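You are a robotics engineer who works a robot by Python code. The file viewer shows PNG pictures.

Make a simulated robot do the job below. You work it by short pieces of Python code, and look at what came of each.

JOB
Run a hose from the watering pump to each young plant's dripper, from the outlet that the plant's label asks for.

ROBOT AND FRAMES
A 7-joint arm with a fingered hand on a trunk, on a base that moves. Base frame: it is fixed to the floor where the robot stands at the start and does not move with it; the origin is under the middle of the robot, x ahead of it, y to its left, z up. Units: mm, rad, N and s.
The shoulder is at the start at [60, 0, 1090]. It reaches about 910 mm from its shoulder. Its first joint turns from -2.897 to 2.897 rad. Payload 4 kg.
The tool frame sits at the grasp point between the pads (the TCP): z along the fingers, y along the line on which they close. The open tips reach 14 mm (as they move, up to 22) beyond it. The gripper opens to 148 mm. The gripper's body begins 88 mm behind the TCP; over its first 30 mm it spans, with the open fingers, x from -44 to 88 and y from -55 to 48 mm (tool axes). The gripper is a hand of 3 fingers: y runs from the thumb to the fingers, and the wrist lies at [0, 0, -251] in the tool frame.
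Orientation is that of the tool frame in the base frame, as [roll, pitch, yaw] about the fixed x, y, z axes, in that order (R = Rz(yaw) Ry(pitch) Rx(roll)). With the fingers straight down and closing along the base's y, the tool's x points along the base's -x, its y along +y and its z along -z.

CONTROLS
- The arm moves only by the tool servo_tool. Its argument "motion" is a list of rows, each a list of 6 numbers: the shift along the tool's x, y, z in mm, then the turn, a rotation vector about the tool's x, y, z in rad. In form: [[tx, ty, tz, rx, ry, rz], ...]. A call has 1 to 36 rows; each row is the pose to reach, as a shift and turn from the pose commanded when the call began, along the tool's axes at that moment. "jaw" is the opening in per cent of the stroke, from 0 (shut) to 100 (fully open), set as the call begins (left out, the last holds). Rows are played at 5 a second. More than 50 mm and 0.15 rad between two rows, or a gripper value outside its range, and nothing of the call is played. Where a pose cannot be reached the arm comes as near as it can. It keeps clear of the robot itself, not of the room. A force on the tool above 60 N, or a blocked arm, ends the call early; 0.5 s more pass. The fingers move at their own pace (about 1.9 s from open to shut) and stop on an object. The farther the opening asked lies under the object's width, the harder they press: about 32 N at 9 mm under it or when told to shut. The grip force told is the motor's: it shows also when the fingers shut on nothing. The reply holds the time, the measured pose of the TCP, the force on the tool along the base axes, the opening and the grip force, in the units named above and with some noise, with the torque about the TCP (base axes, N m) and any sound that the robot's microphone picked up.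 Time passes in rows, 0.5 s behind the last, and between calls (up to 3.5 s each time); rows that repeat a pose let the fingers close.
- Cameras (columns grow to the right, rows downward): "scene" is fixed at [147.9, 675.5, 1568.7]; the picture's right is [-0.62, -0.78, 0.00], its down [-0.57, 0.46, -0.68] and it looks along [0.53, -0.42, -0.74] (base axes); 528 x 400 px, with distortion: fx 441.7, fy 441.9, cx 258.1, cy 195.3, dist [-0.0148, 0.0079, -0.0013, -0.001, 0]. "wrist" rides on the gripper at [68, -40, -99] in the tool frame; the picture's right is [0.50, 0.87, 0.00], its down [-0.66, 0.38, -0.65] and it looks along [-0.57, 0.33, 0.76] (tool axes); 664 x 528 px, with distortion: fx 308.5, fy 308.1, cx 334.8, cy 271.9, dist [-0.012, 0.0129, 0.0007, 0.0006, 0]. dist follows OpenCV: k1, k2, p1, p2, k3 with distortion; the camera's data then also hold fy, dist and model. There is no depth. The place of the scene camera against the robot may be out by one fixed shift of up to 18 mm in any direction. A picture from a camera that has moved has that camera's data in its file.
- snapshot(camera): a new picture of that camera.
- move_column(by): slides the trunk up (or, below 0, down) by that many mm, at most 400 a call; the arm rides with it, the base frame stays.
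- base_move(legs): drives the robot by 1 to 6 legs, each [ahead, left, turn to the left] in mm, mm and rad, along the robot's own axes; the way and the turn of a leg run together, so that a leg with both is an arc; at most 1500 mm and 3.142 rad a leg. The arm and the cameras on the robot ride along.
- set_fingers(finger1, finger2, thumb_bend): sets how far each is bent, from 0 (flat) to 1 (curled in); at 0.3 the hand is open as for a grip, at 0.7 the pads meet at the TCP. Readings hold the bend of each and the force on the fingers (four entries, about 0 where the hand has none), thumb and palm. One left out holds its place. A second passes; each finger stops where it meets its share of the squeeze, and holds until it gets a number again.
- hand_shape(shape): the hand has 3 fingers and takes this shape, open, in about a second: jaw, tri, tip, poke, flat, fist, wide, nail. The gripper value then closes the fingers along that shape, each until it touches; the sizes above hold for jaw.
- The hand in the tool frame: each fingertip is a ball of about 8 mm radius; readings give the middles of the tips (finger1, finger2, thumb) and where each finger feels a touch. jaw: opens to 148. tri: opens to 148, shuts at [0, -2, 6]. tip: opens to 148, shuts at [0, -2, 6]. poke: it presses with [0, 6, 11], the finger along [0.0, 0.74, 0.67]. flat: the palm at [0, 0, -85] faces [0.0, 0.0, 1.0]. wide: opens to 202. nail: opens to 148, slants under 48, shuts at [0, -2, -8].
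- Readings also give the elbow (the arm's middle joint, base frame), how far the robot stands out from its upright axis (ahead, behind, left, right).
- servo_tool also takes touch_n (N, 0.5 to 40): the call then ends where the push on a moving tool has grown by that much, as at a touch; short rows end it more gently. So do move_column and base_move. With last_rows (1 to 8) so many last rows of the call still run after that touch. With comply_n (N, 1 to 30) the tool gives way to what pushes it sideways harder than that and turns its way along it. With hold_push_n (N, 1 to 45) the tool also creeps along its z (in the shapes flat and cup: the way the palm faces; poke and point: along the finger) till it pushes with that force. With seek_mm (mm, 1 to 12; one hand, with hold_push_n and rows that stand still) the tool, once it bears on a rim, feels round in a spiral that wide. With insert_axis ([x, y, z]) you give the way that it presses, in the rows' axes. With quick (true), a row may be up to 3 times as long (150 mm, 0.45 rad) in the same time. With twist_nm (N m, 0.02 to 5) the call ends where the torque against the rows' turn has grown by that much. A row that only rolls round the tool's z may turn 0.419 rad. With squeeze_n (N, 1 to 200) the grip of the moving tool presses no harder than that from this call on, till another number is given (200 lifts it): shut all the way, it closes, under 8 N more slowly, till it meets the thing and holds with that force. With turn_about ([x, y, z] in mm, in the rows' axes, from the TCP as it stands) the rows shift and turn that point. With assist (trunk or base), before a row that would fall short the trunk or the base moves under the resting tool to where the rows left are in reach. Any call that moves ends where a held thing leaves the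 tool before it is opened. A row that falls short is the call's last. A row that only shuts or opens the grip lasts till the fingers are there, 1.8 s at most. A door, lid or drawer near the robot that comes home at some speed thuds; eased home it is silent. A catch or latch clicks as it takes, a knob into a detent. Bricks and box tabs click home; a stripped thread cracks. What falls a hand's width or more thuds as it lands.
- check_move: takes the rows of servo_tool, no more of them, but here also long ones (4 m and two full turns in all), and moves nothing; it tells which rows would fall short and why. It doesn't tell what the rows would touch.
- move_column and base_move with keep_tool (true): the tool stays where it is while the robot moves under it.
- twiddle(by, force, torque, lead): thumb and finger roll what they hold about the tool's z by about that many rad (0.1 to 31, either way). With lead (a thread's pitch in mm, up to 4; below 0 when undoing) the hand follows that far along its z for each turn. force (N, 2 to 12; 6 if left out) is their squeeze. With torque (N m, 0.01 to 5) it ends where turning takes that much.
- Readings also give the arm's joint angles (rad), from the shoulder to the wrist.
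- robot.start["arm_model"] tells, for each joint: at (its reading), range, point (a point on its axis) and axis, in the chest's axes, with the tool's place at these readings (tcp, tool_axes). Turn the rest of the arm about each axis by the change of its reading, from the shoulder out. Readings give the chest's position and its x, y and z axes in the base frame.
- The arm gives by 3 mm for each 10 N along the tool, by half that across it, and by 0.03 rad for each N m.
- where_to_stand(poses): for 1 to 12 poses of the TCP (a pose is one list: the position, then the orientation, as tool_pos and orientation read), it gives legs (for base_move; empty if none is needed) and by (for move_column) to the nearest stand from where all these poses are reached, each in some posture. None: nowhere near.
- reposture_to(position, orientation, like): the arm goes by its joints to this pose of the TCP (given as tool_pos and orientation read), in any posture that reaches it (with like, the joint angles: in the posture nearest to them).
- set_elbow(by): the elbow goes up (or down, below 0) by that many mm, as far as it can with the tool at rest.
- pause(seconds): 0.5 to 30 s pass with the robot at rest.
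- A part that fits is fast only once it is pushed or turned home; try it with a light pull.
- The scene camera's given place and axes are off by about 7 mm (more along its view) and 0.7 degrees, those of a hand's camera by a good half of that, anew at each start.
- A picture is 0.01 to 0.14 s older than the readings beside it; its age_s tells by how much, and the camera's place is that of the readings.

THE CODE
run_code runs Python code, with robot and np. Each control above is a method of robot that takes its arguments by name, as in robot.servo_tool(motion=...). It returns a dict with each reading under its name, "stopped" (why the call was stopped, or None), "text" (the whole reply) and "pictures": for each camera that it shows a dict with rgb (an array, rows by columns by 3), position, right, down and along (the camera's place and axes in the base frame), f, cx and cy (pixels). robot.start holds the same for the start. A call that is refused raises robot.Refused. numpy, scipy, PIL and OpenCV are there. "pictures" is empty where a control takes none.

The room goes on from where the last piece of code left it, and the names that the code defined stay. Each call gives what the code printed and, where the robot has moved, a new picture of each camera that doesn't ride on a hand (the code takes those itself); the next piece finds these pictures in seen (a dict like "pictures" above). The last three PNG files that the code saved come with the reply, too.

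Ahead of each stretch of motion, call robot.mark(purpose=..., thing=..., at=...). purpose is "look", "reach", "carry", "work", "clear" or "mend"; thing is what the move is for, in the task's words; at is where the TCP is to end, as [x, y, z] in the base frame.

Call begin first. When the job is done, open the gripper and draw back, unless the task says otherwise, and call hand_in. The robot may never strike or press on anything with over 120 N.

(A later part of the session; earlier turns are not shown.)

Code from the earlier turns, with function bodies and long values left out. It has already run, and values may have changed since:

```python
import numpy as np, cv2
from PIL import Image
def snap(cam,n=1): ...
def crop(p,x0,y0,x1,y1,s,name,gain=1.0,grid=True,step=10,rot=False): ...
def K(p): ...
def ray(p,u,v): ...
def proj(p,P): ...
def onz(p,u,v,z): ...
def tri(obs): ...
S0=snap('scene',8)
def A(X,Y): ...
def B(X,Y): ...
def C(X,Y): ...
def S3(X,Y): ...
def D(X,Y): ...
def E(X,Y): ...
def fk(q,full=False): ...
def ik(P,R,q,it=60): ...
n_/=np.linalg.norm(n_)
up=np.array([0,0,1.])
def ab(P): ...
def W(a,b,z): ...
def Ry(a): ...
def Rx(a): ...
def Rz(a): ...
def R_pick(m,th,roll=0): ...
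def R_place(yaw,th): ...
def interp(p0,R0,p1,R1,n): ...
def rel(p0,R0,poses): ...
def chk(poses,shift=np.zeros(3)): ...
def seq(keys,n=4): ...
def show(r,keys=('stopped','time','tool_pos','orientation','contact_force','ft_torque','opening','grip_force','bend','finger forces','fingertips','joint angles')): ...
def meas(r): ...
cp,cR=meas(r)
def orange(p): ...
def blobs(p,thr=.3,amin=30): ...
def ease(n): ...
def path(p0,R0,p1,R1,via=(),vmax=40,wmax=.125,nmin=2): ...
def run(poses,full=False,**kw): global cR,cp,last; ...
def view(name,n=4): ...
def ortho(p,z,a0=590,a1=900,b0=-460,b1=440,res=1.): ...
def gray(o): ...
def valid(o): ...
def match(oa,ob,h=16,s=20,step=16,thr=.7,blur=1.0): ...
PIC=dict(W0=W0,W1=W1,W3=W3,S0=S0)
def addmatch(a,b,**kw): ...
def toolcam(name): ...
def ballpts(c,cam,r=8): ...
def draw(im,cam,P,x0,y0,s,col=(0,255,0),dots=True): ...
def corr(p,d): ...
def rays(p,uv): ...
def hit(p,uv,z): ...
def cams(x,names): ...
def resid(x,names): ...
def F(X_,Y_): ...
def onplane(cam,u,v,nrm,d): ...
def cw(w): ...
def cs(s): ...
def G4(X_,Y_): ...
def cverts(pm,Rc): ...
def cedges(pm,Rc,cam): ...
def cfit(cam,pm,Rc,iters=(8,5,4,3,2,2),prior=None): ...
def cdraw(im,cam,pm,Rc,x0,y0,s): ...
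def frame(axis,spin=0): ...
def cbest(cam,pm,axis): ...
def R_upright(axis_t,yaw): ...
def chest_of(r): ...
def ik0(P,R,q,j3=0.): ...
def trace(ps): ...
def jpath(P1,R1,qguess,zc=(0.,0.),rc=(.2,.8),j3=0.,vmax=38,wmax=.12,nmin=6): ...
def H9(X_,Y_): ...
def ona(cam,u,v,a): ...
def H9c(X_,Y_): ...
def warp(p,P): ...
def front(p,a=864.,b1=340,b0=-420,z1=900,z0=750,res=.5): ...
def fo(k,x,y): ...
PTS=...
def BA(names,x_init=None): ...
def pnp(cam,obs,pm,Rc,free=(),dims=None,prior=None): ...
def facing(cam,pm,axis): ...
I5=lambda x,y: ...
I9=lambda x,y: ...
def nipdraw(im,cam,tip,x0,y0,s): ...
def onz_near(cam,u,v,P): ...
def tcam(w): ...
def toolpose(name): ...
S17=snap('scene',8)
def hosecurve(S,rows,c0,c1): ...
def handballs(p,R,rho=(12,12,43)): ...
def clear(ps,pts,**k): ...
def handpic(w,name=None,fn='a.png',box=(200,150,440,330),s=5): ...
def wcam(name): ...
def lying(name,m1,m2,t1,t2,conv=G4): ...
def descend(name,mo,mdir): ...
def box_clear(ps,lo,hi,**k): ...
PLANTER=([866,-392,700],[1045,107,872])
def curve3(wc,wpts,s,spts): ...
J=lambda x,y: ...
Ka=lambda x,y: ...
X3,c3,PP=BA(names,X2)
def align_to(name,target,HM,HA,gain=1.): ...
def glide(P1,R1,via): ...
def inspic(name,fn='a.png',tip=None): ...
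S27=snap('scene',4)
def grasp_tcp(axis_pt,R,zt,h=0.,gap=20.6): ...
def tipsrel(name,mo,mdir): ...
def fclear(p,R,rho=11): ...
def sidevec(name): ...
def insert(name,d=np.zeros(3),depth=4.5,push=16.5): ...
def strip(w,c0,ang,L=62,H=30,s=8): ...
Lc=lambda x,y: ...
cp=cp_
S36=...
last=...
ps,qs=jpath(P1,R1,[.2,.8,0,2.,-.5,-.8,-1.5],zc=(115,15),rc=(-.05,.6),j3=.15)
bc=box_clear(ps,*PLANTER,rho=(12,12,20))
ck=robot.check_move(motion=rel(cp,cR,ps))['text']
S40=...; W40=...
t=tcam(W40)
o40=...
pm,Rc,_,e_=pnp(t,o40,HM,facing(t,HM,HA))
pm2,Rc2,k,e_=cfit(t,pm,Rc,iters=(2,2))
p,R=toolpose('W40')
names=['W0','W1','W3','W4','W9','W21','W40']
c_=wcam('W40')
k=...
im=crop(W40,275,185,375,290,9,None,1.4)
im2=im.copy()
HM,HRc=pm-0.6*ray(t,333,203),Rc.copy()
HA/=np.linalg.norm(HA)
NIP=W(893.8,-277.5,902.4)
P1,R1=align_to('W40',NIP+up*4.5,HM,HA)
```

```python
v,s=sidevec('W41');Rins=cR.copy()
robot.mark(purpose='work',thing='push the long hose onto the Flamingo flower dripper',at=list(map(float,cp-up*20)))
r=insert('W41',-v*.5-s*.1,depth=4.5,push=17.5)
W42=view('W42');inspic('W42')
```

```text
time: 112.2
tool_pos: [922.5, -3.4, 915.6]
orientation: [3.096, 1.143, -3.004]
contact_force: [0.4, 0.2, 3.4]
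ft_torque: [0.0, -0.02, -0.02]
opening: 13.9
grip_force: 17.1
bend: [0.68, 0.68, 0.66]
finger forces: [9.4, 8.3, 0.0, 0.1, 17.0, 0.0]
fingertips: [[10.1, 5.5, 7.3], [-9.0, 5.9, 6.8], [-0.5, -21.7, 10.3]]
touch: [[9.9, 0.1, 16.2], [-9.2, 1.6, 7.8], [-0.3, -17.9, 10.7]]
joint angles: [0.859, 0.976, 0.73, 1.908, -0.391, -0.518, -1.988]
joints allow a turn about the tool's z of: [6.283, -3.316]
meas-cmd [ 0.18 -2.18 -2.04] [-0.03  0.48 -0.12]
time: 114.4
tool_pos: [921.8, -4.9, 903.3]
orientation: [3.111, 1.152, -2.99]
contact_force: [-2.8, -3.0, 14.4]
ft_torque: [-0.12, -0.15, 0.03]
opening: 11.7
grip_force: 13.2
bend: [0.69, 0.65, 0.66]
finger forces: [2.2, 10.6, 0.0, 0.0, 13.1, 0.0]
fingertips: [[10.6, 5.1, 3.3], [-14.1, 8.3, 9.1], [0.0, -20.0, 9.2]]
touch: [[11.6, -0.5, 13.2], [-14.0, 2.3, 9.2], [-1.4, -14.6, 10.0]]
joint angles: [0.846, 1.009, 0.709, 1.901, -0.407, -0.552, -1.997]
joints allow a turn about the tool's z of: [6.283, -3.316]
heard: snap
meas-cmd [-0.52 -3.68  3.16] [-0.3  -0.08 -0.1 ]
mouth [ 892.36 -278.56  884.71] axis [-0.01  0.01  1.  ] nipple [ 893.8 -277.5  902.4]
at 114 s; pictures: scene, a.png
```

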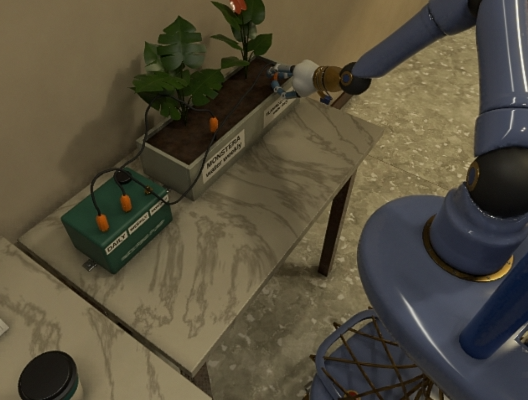

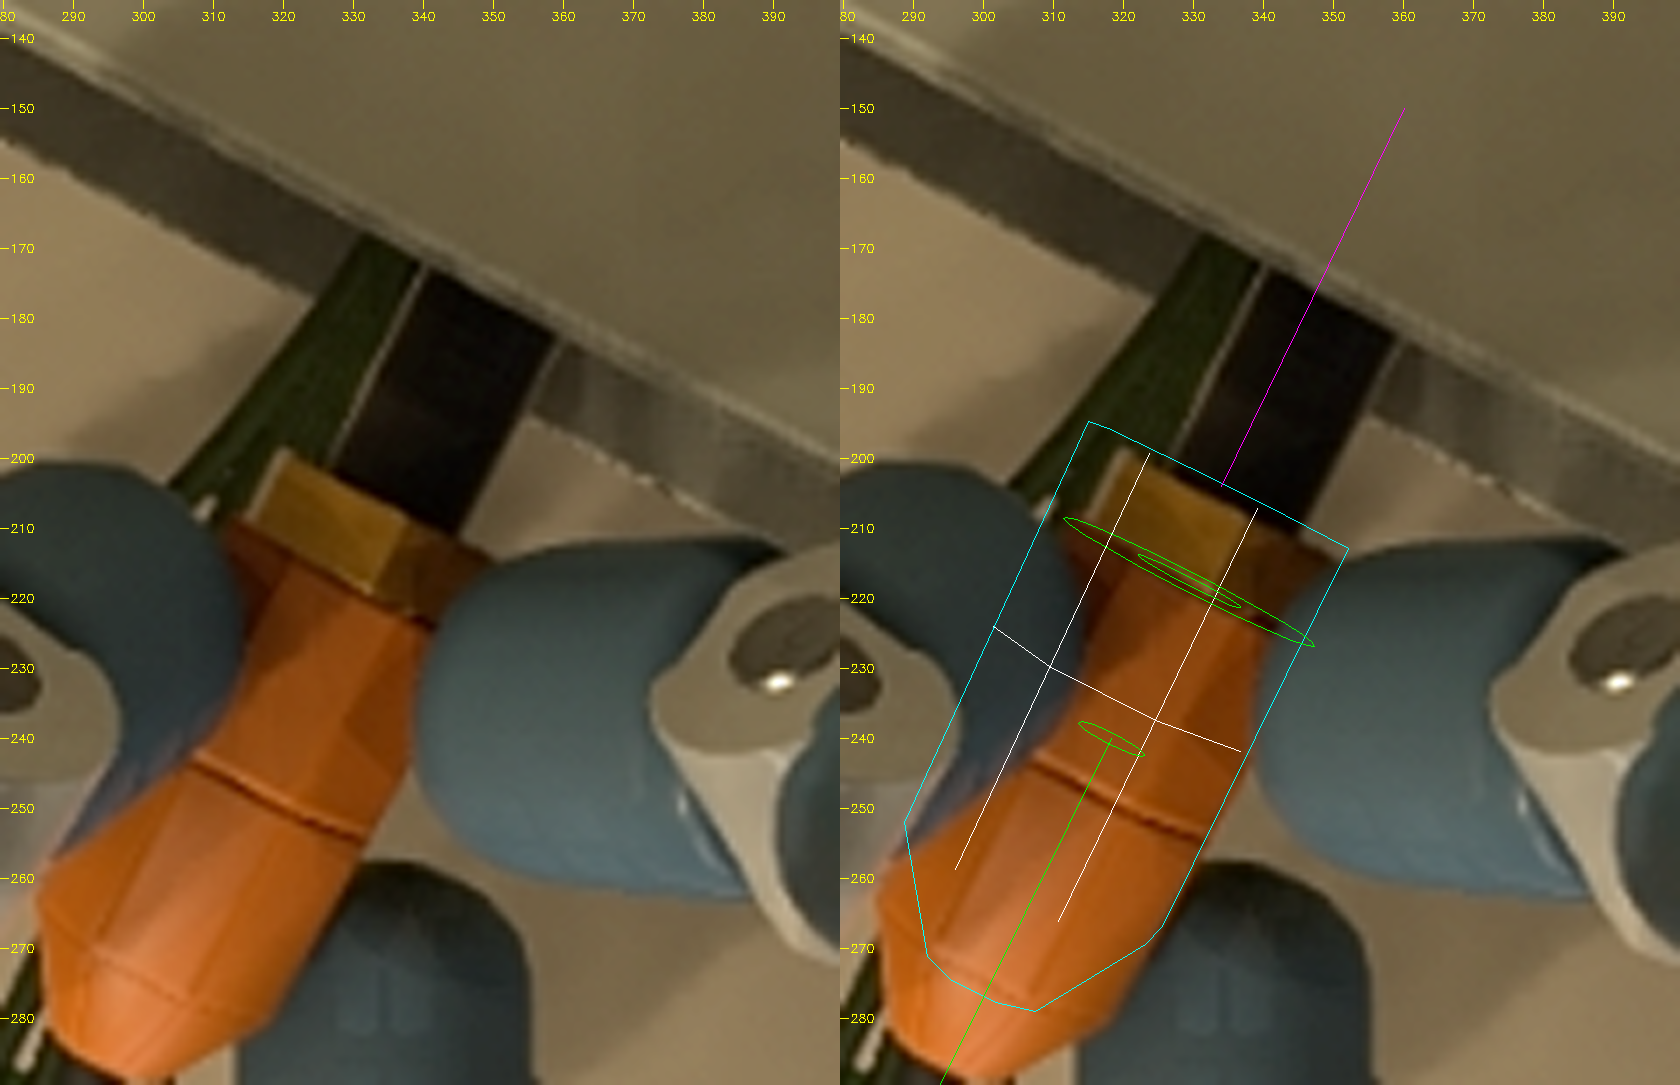

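```python
r=run([(cp+up*z,cR) for z in (3.5,7,10,11.5,12,12)])
W43=view('W43');inspic('W43')
if r['contact_force'][2]<-2.0:
    robot.mark(purpose='clear',thing='long hose connector on the Flamingo flower dripper',at=list(map(float,cp-cR[:,2]*150)))
    r=robot.set_fingers(finger1=0.635,finger2=0.61,thumb_bend=0.51);last=r;show(r)
    W44=view('W44');crop(W44,160,100,520,380,4,'b.png',1.4,step=20)
```

```text
time: 115.9
tool_pos: [923.1, -3.4, 907.3]
orientation: [3.09, 1.138, -3.01]
contact_force: [-0.7, -1.6, -7.9]
ft_torque: [0.03, 0.11, -0.04]
opening: 12.6
grip_force: 13.5
bend: [0.69, 0.66, 0.66]
finger forces: [2.1, 9.7, 0.1, 0.1, 15.7, 0.1]
fingertips: [[8.8, 6.1, 6.2], [-11.0, 8.4, 8.5], [0.0, -20.0, 9.2]]
touch: [[7.7, 1.0, 14.6], [-10.1, 2.9, 9.0], [-1.1, -16.2, 10.6]]
joint angles: [0.859, 0.995, 0.726, 1.906, -0.382, -0.524, -2.007]
joints allow a turn about the tool's z of: [6.283, -3.316]
meas-cmd [ 0.78 -2.18 -4.84] [ 0.08  0.78 -0.15]
mouth [ 892.97 -277.56  888.04] axis [ 0.01 -0.    1.  ] nipple [ 893.8 -277.5  902.4]
stopped: None
time: 117.2
tool_pos: [923.2, -2.6, 911.3]
orientation: [3.096, 1.145, -3.004]
contact_force: [-0.6, 0.4, 0.1]
ft_torque: [0.0, -0.01, -0.01]
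opening: 42.3
grip_force: 0.0
bend: [0.63, 0.61, 0.51]
finger forces: [0.1, 0.0, 0.0, 0.0, 0.0, 0.0]
fingertips: [[18.5, 10.6, 5.9], [-21.2, 12.6, 6.6], [0.1, -43.2, 5.8]]
joint angles: [0.859, 0.993, 0.731, 1.904, -0.384, -0.527, -2.007]
at 117 s; pictures: scene, a.png, b.png
```

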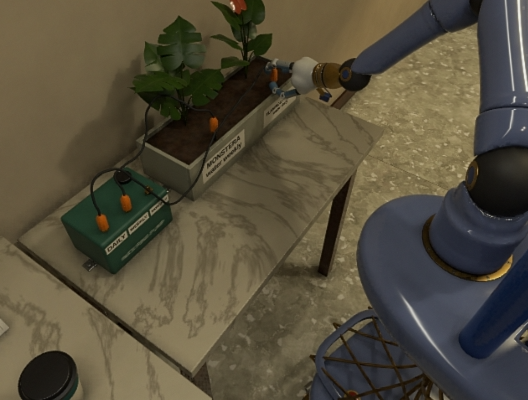

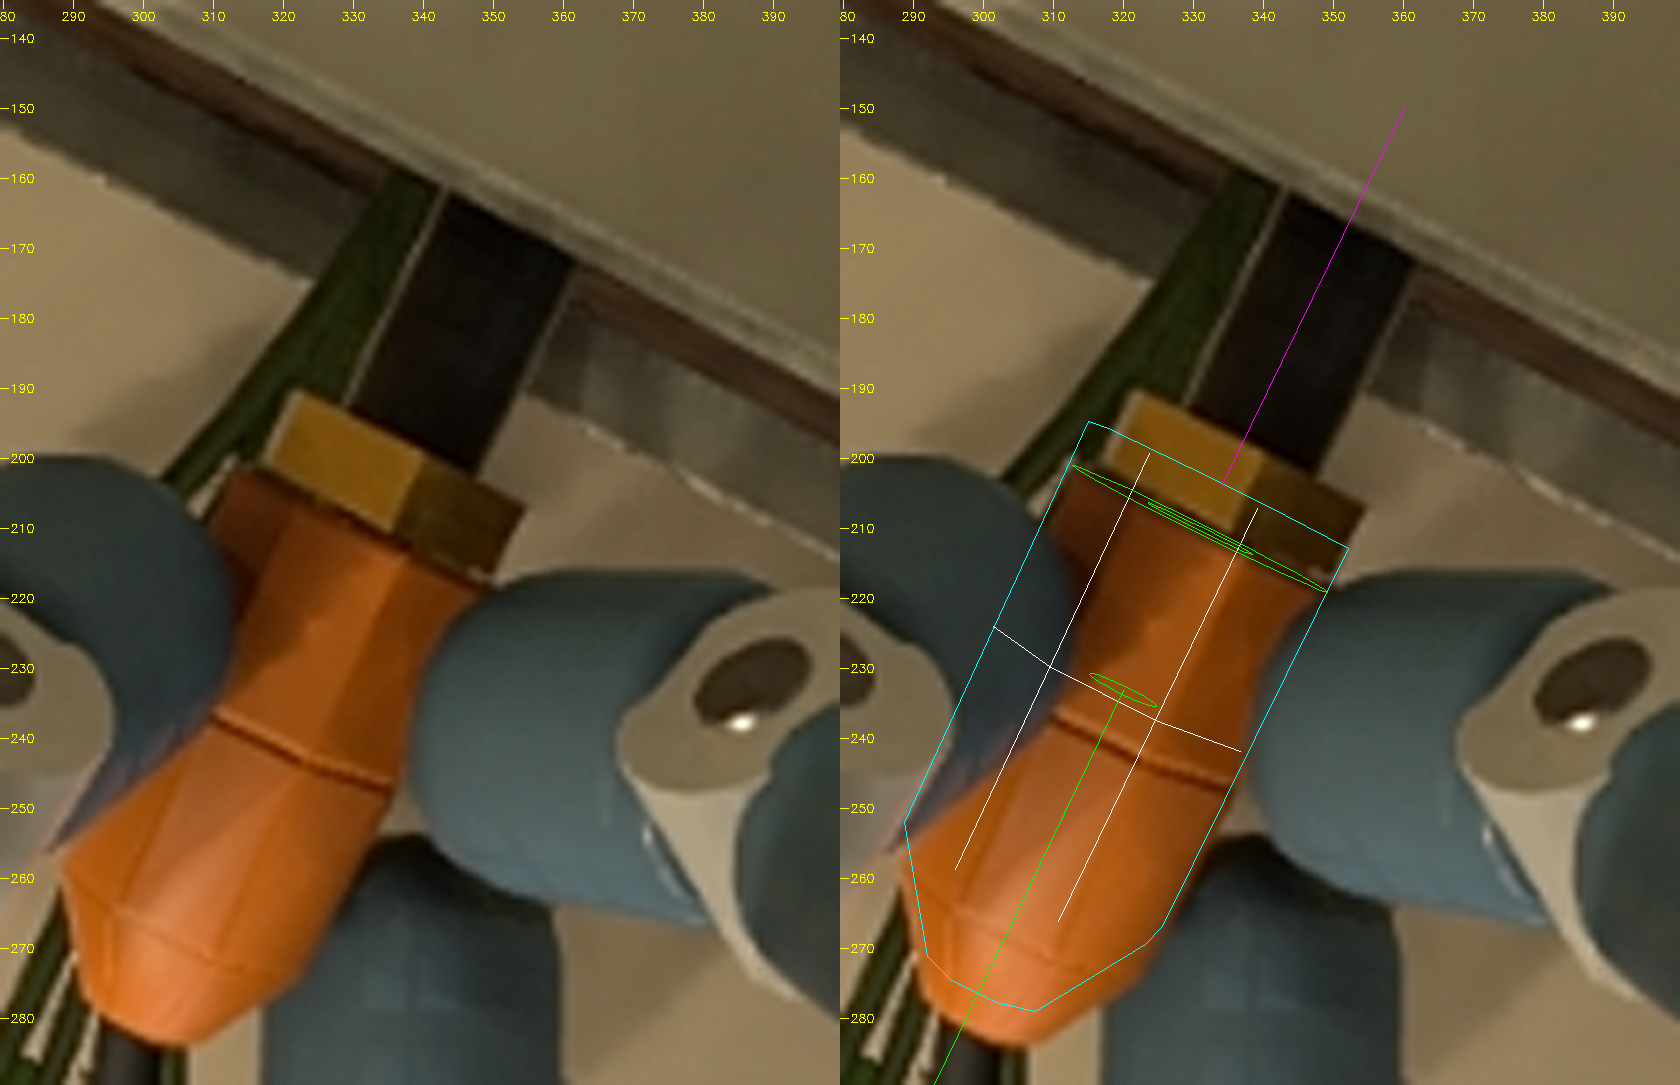

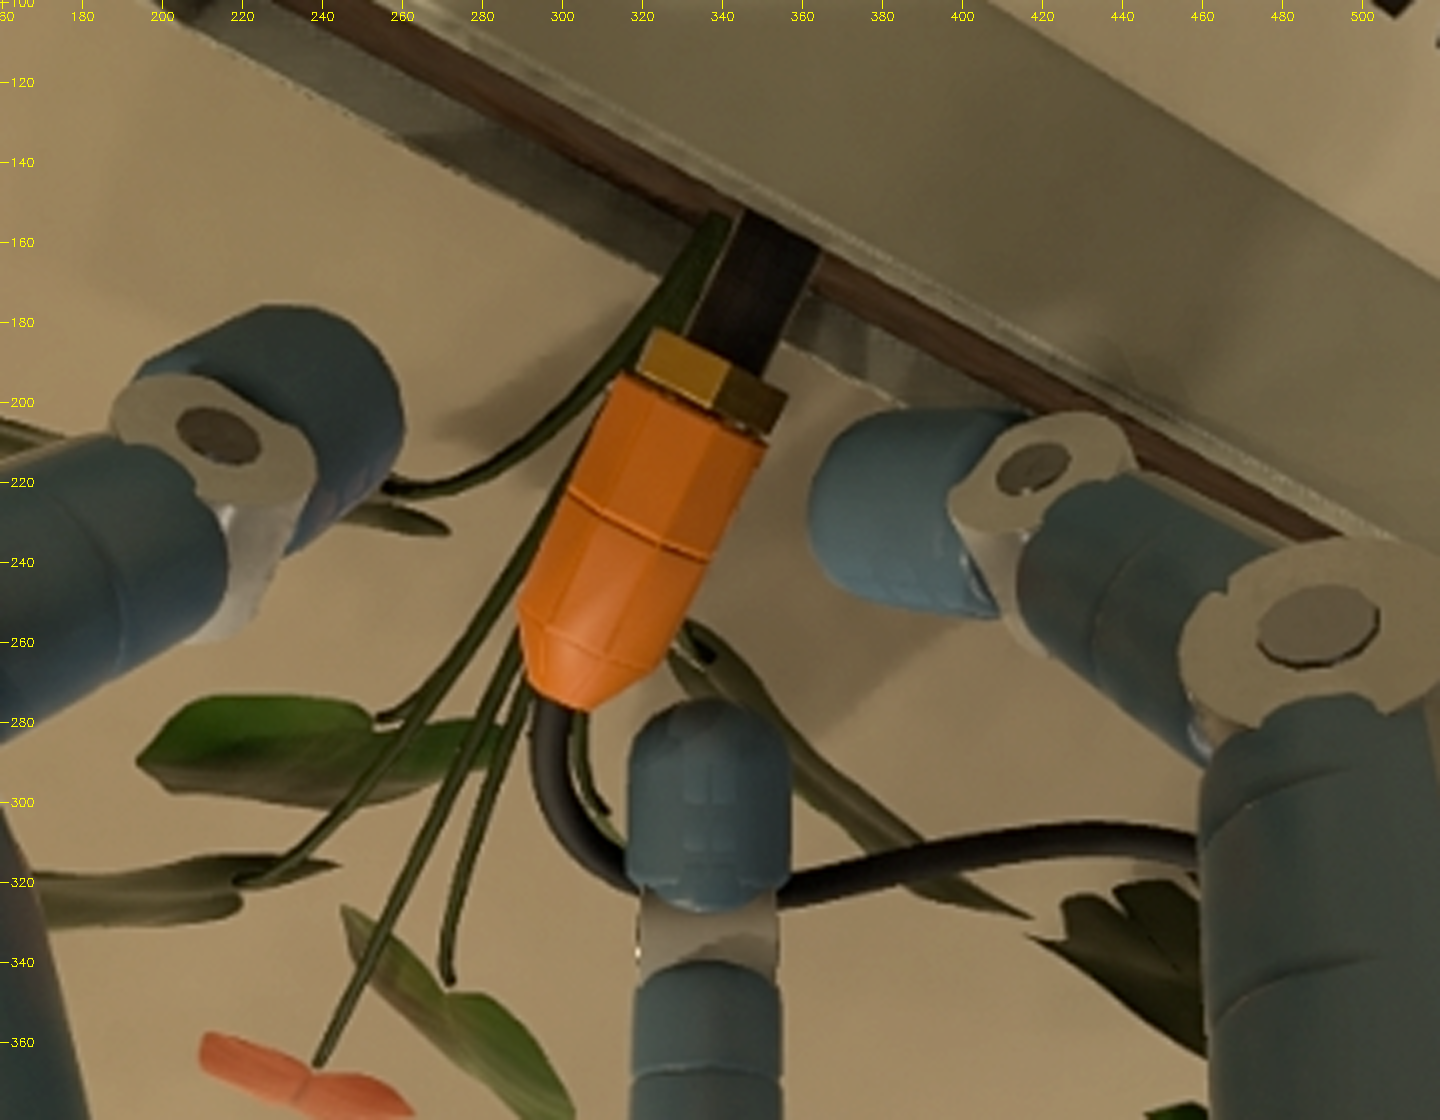

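```python
zz=cR[:,2].copy()
r=run([(cp-zz*b,cR) for b in(5,17,35,58)])
ps=[(cp-zz*b+up*h,cR) for b,h in((18,1),(38,4),(58,9),(75,15),(88,21),(96,26),(100,29),(101,30))]
print(robot.check_move(motion=rel(cp,cR,ps))['text'])
r=run(ps,jaw=100)
W45=view('W45');S45=snap('scene',10)
crop(W45,0,0,664,528,2,'a.png',1.3,step=50);crop(S45,50,20,330,290,5,'b.png',1.4,step=20)
d=np.abs(S45['rgb'].astype(int)-S0['rgb'].astype(int)).max(2)
Image.fromarray(np.hstack([S45['rgb'],np.repeat(np.clip(d*3,0,255).astype(np.uint8)[...,None],3,2)])).resize((1584,600)).save('c.png')
```

```text
time: 118.4
tool_pos: [870.1, -12.6, 932.6]
orientation: [3.097, 1.142, -3.004]
contact_force: [-0.3, -0.1, 0.2]
ft_torque: [-0.01, 0.04, -0.02]
opening: 42.2
grip_force: 0.1
bend: [0.63, 0.61, 0.51]
finger forces: [0.1, 0.0, 0.1, 0.0, 0.1, 0.0]
fingertips: [[18.5, 10.6, 5.9], [-21.2, 12.6, 6.6], [-0.8, -43.4, 6.3]]
joint angles: [0.979, 0.871, 0.761, 2.1, -0.428, -0.581, -1.963]
joints allow a turn about the tool's z of: [6.283, -3.316]
meas-cmd [-0.19 -1.41 -3.14] [-0.06  0.53 -0.17]
every row is in reach
fingertips at the last pose, as now bent (base frame): [[777.0, -19.0, 988.0], [792.0, -14.0, 1024.0], [793.0, -71.0, 1003.0]]
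time: 120.3
tool_pos: [780.0, -28.4, 1006.7]
orientation: [3.096, 1.142, -3.002]
contact_force: [-0.3, 0.7, 0.0]
ft_torque: [-0.01, 0.0, 0.0]
opening: 146.9
grip_force: 0.1
bend: [0.3, 0.3, 0.3]
finger forces: [0.1, 0.1, 0.0, 0.0, 0.0, 0.0]
fingertips: [[71.0, 41.2, 5.4], [-71.3, 40.8, 6.2], [-0.4, -83.2, 6.0]]
joint angles: [1.389, 0.602, 1.021, 2.379, -0.595, -0.52, -1.773]
joints allow a turn about the tool's z of: [6.283, -1.571]
meas-cmd [ 0.33  0.15 -0.13] [-0.03  0.54 -0.01]
at 120 s; pictures: scene, a.png, b.png, c.png
```

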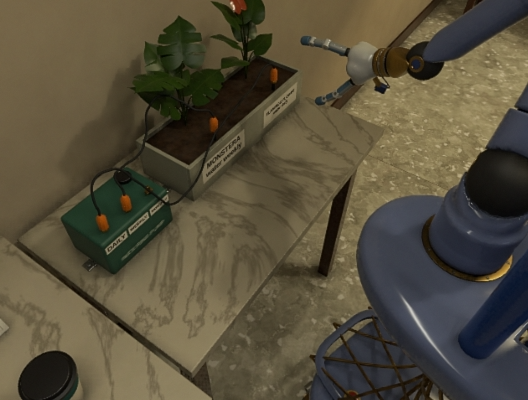

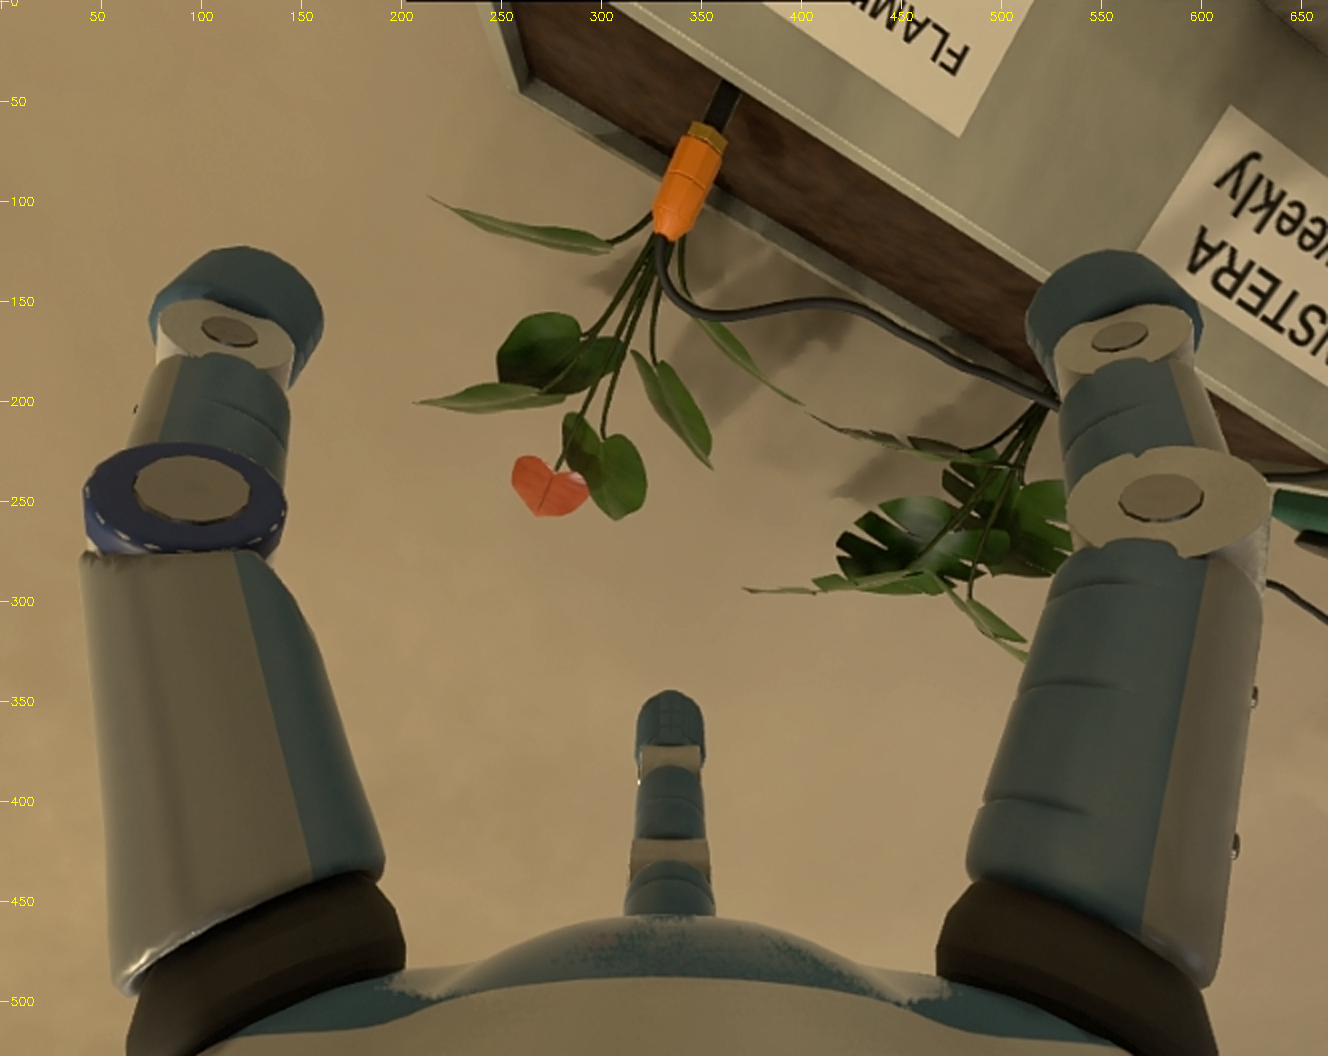

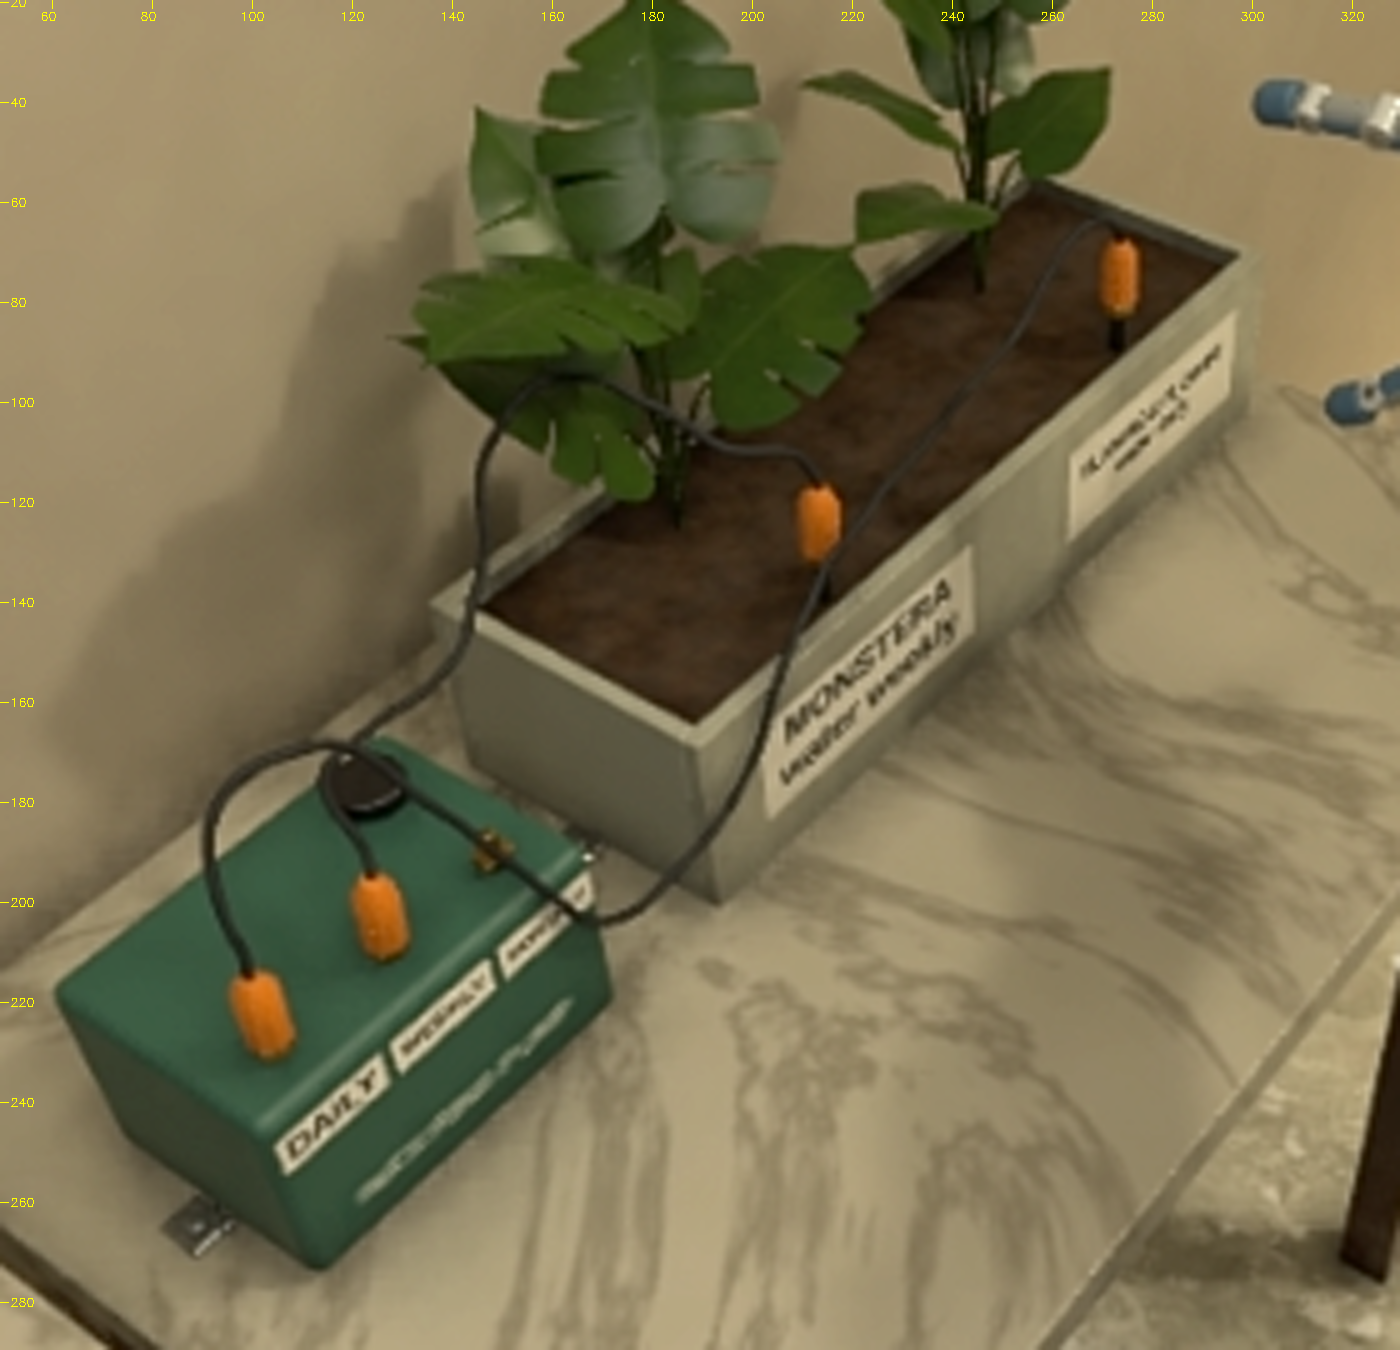

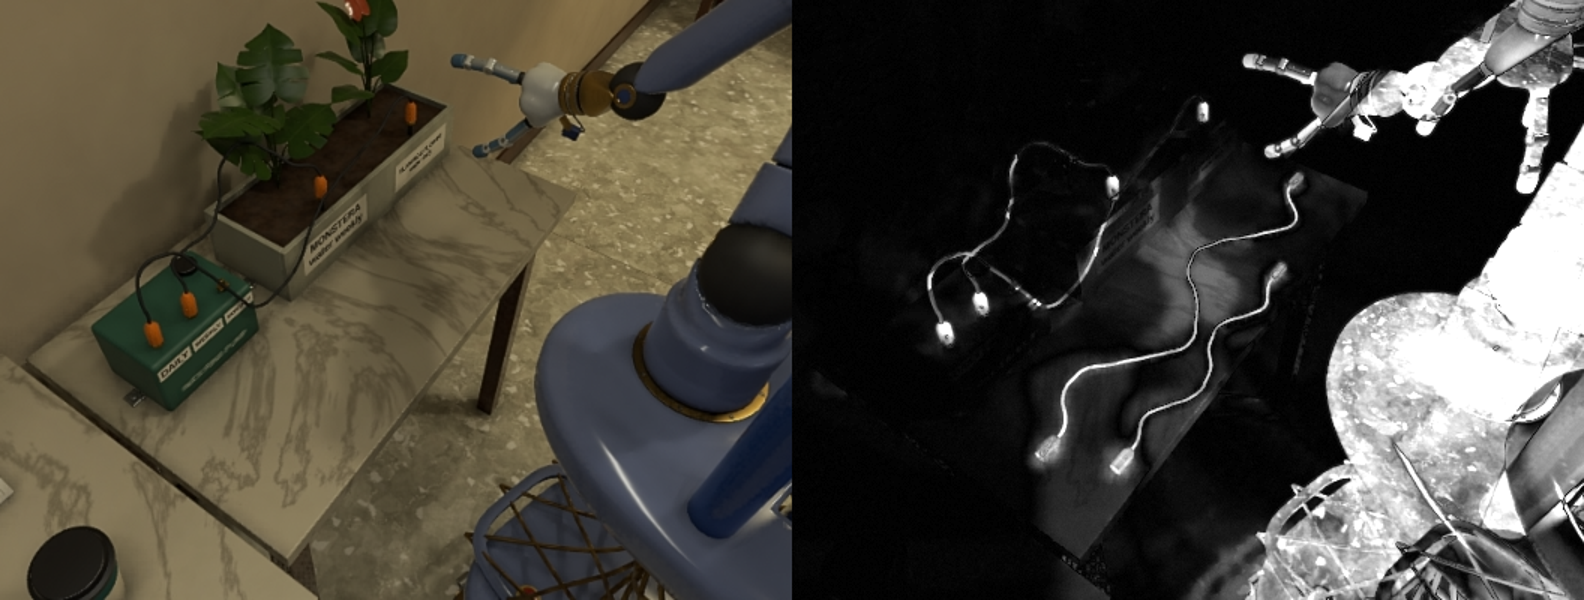

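```python
s=cs(S45)
for nm,P in dict(monstera=W(893,-17.5,891.4),weekly=W(890.3,272,879.4),daily=W(890.3,334,879.4),flamingo=W(894,-277.4,891)).items():
    e=proj(s,P+up*17)
    print(nm,'expected',e,[min((b[0] for b in blobs(S_)),key=lambda q:np.linalg.norm(q-e)) for S_ in((S17,S36,S45) if nm=='monstera' else (S27,S36,S45) if nm=='weekly' else (S36,S40,S45) if nm=='daily' else (S45,))])
```

```text
monstera expected [213.11 123.72] [array([214.47, 123.42]), array([214.19, 123.22]), array([214.  , 121.89])]
weekly expected [124.66 202.62] [array([125.96, 201.19]), array([125.82, 201.57]), array([125.83, 201.65])]
daily expected [101.16 222.15] [array([102.26, 221.4 ]), array([102.3 , 221.54]), array([102.26, 221.4 ])]
flamingo expected [273.4   74.06] [array([274.56,  74.33])]
at 120 s; pictures: none, as the robot has not moved
```

```python
Image.fromarray(np.hstack([crop(S_,200,105,230,145,16,None,1.5) for S_ in(S17,S36,S45)])).save('a.png')
for S_ in(S17,S36,S45):print(S_['rgb'][114:136,212:215,0].mean(1).round().astype(int))
```

```text
[ 22  22  39  80 128 131 128 125 123 116 111 105 100 100  99  97  94  81
  57  39  16  11]
[ 20  21  28  52 106 125 125 120 116 109 105 100  95  95  94  93  90  79
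  55  37  13   9]
[ 25  25  34  64 125 136 134 128 124 115 109 103  97  94  90  86  78  63
  39  27  22  24]
at 120 s; pictures: a.png
```

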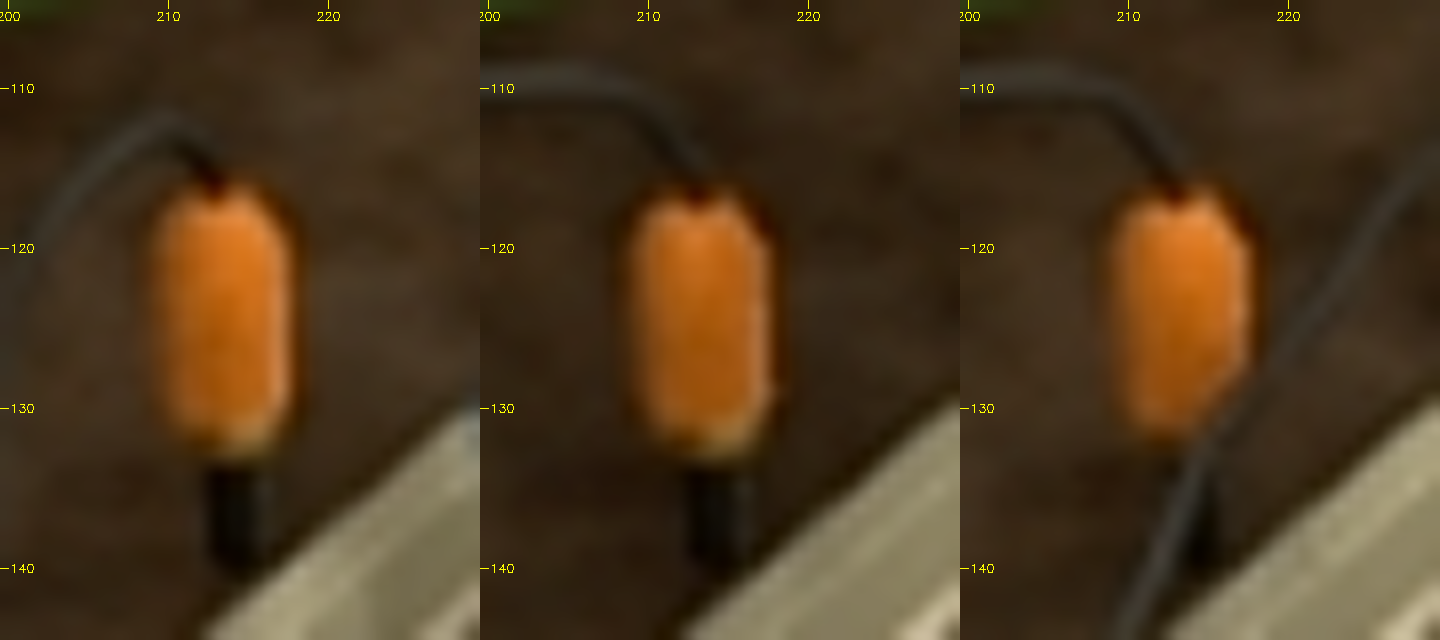

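Request:
hand_in()

```text
Handed in.
```

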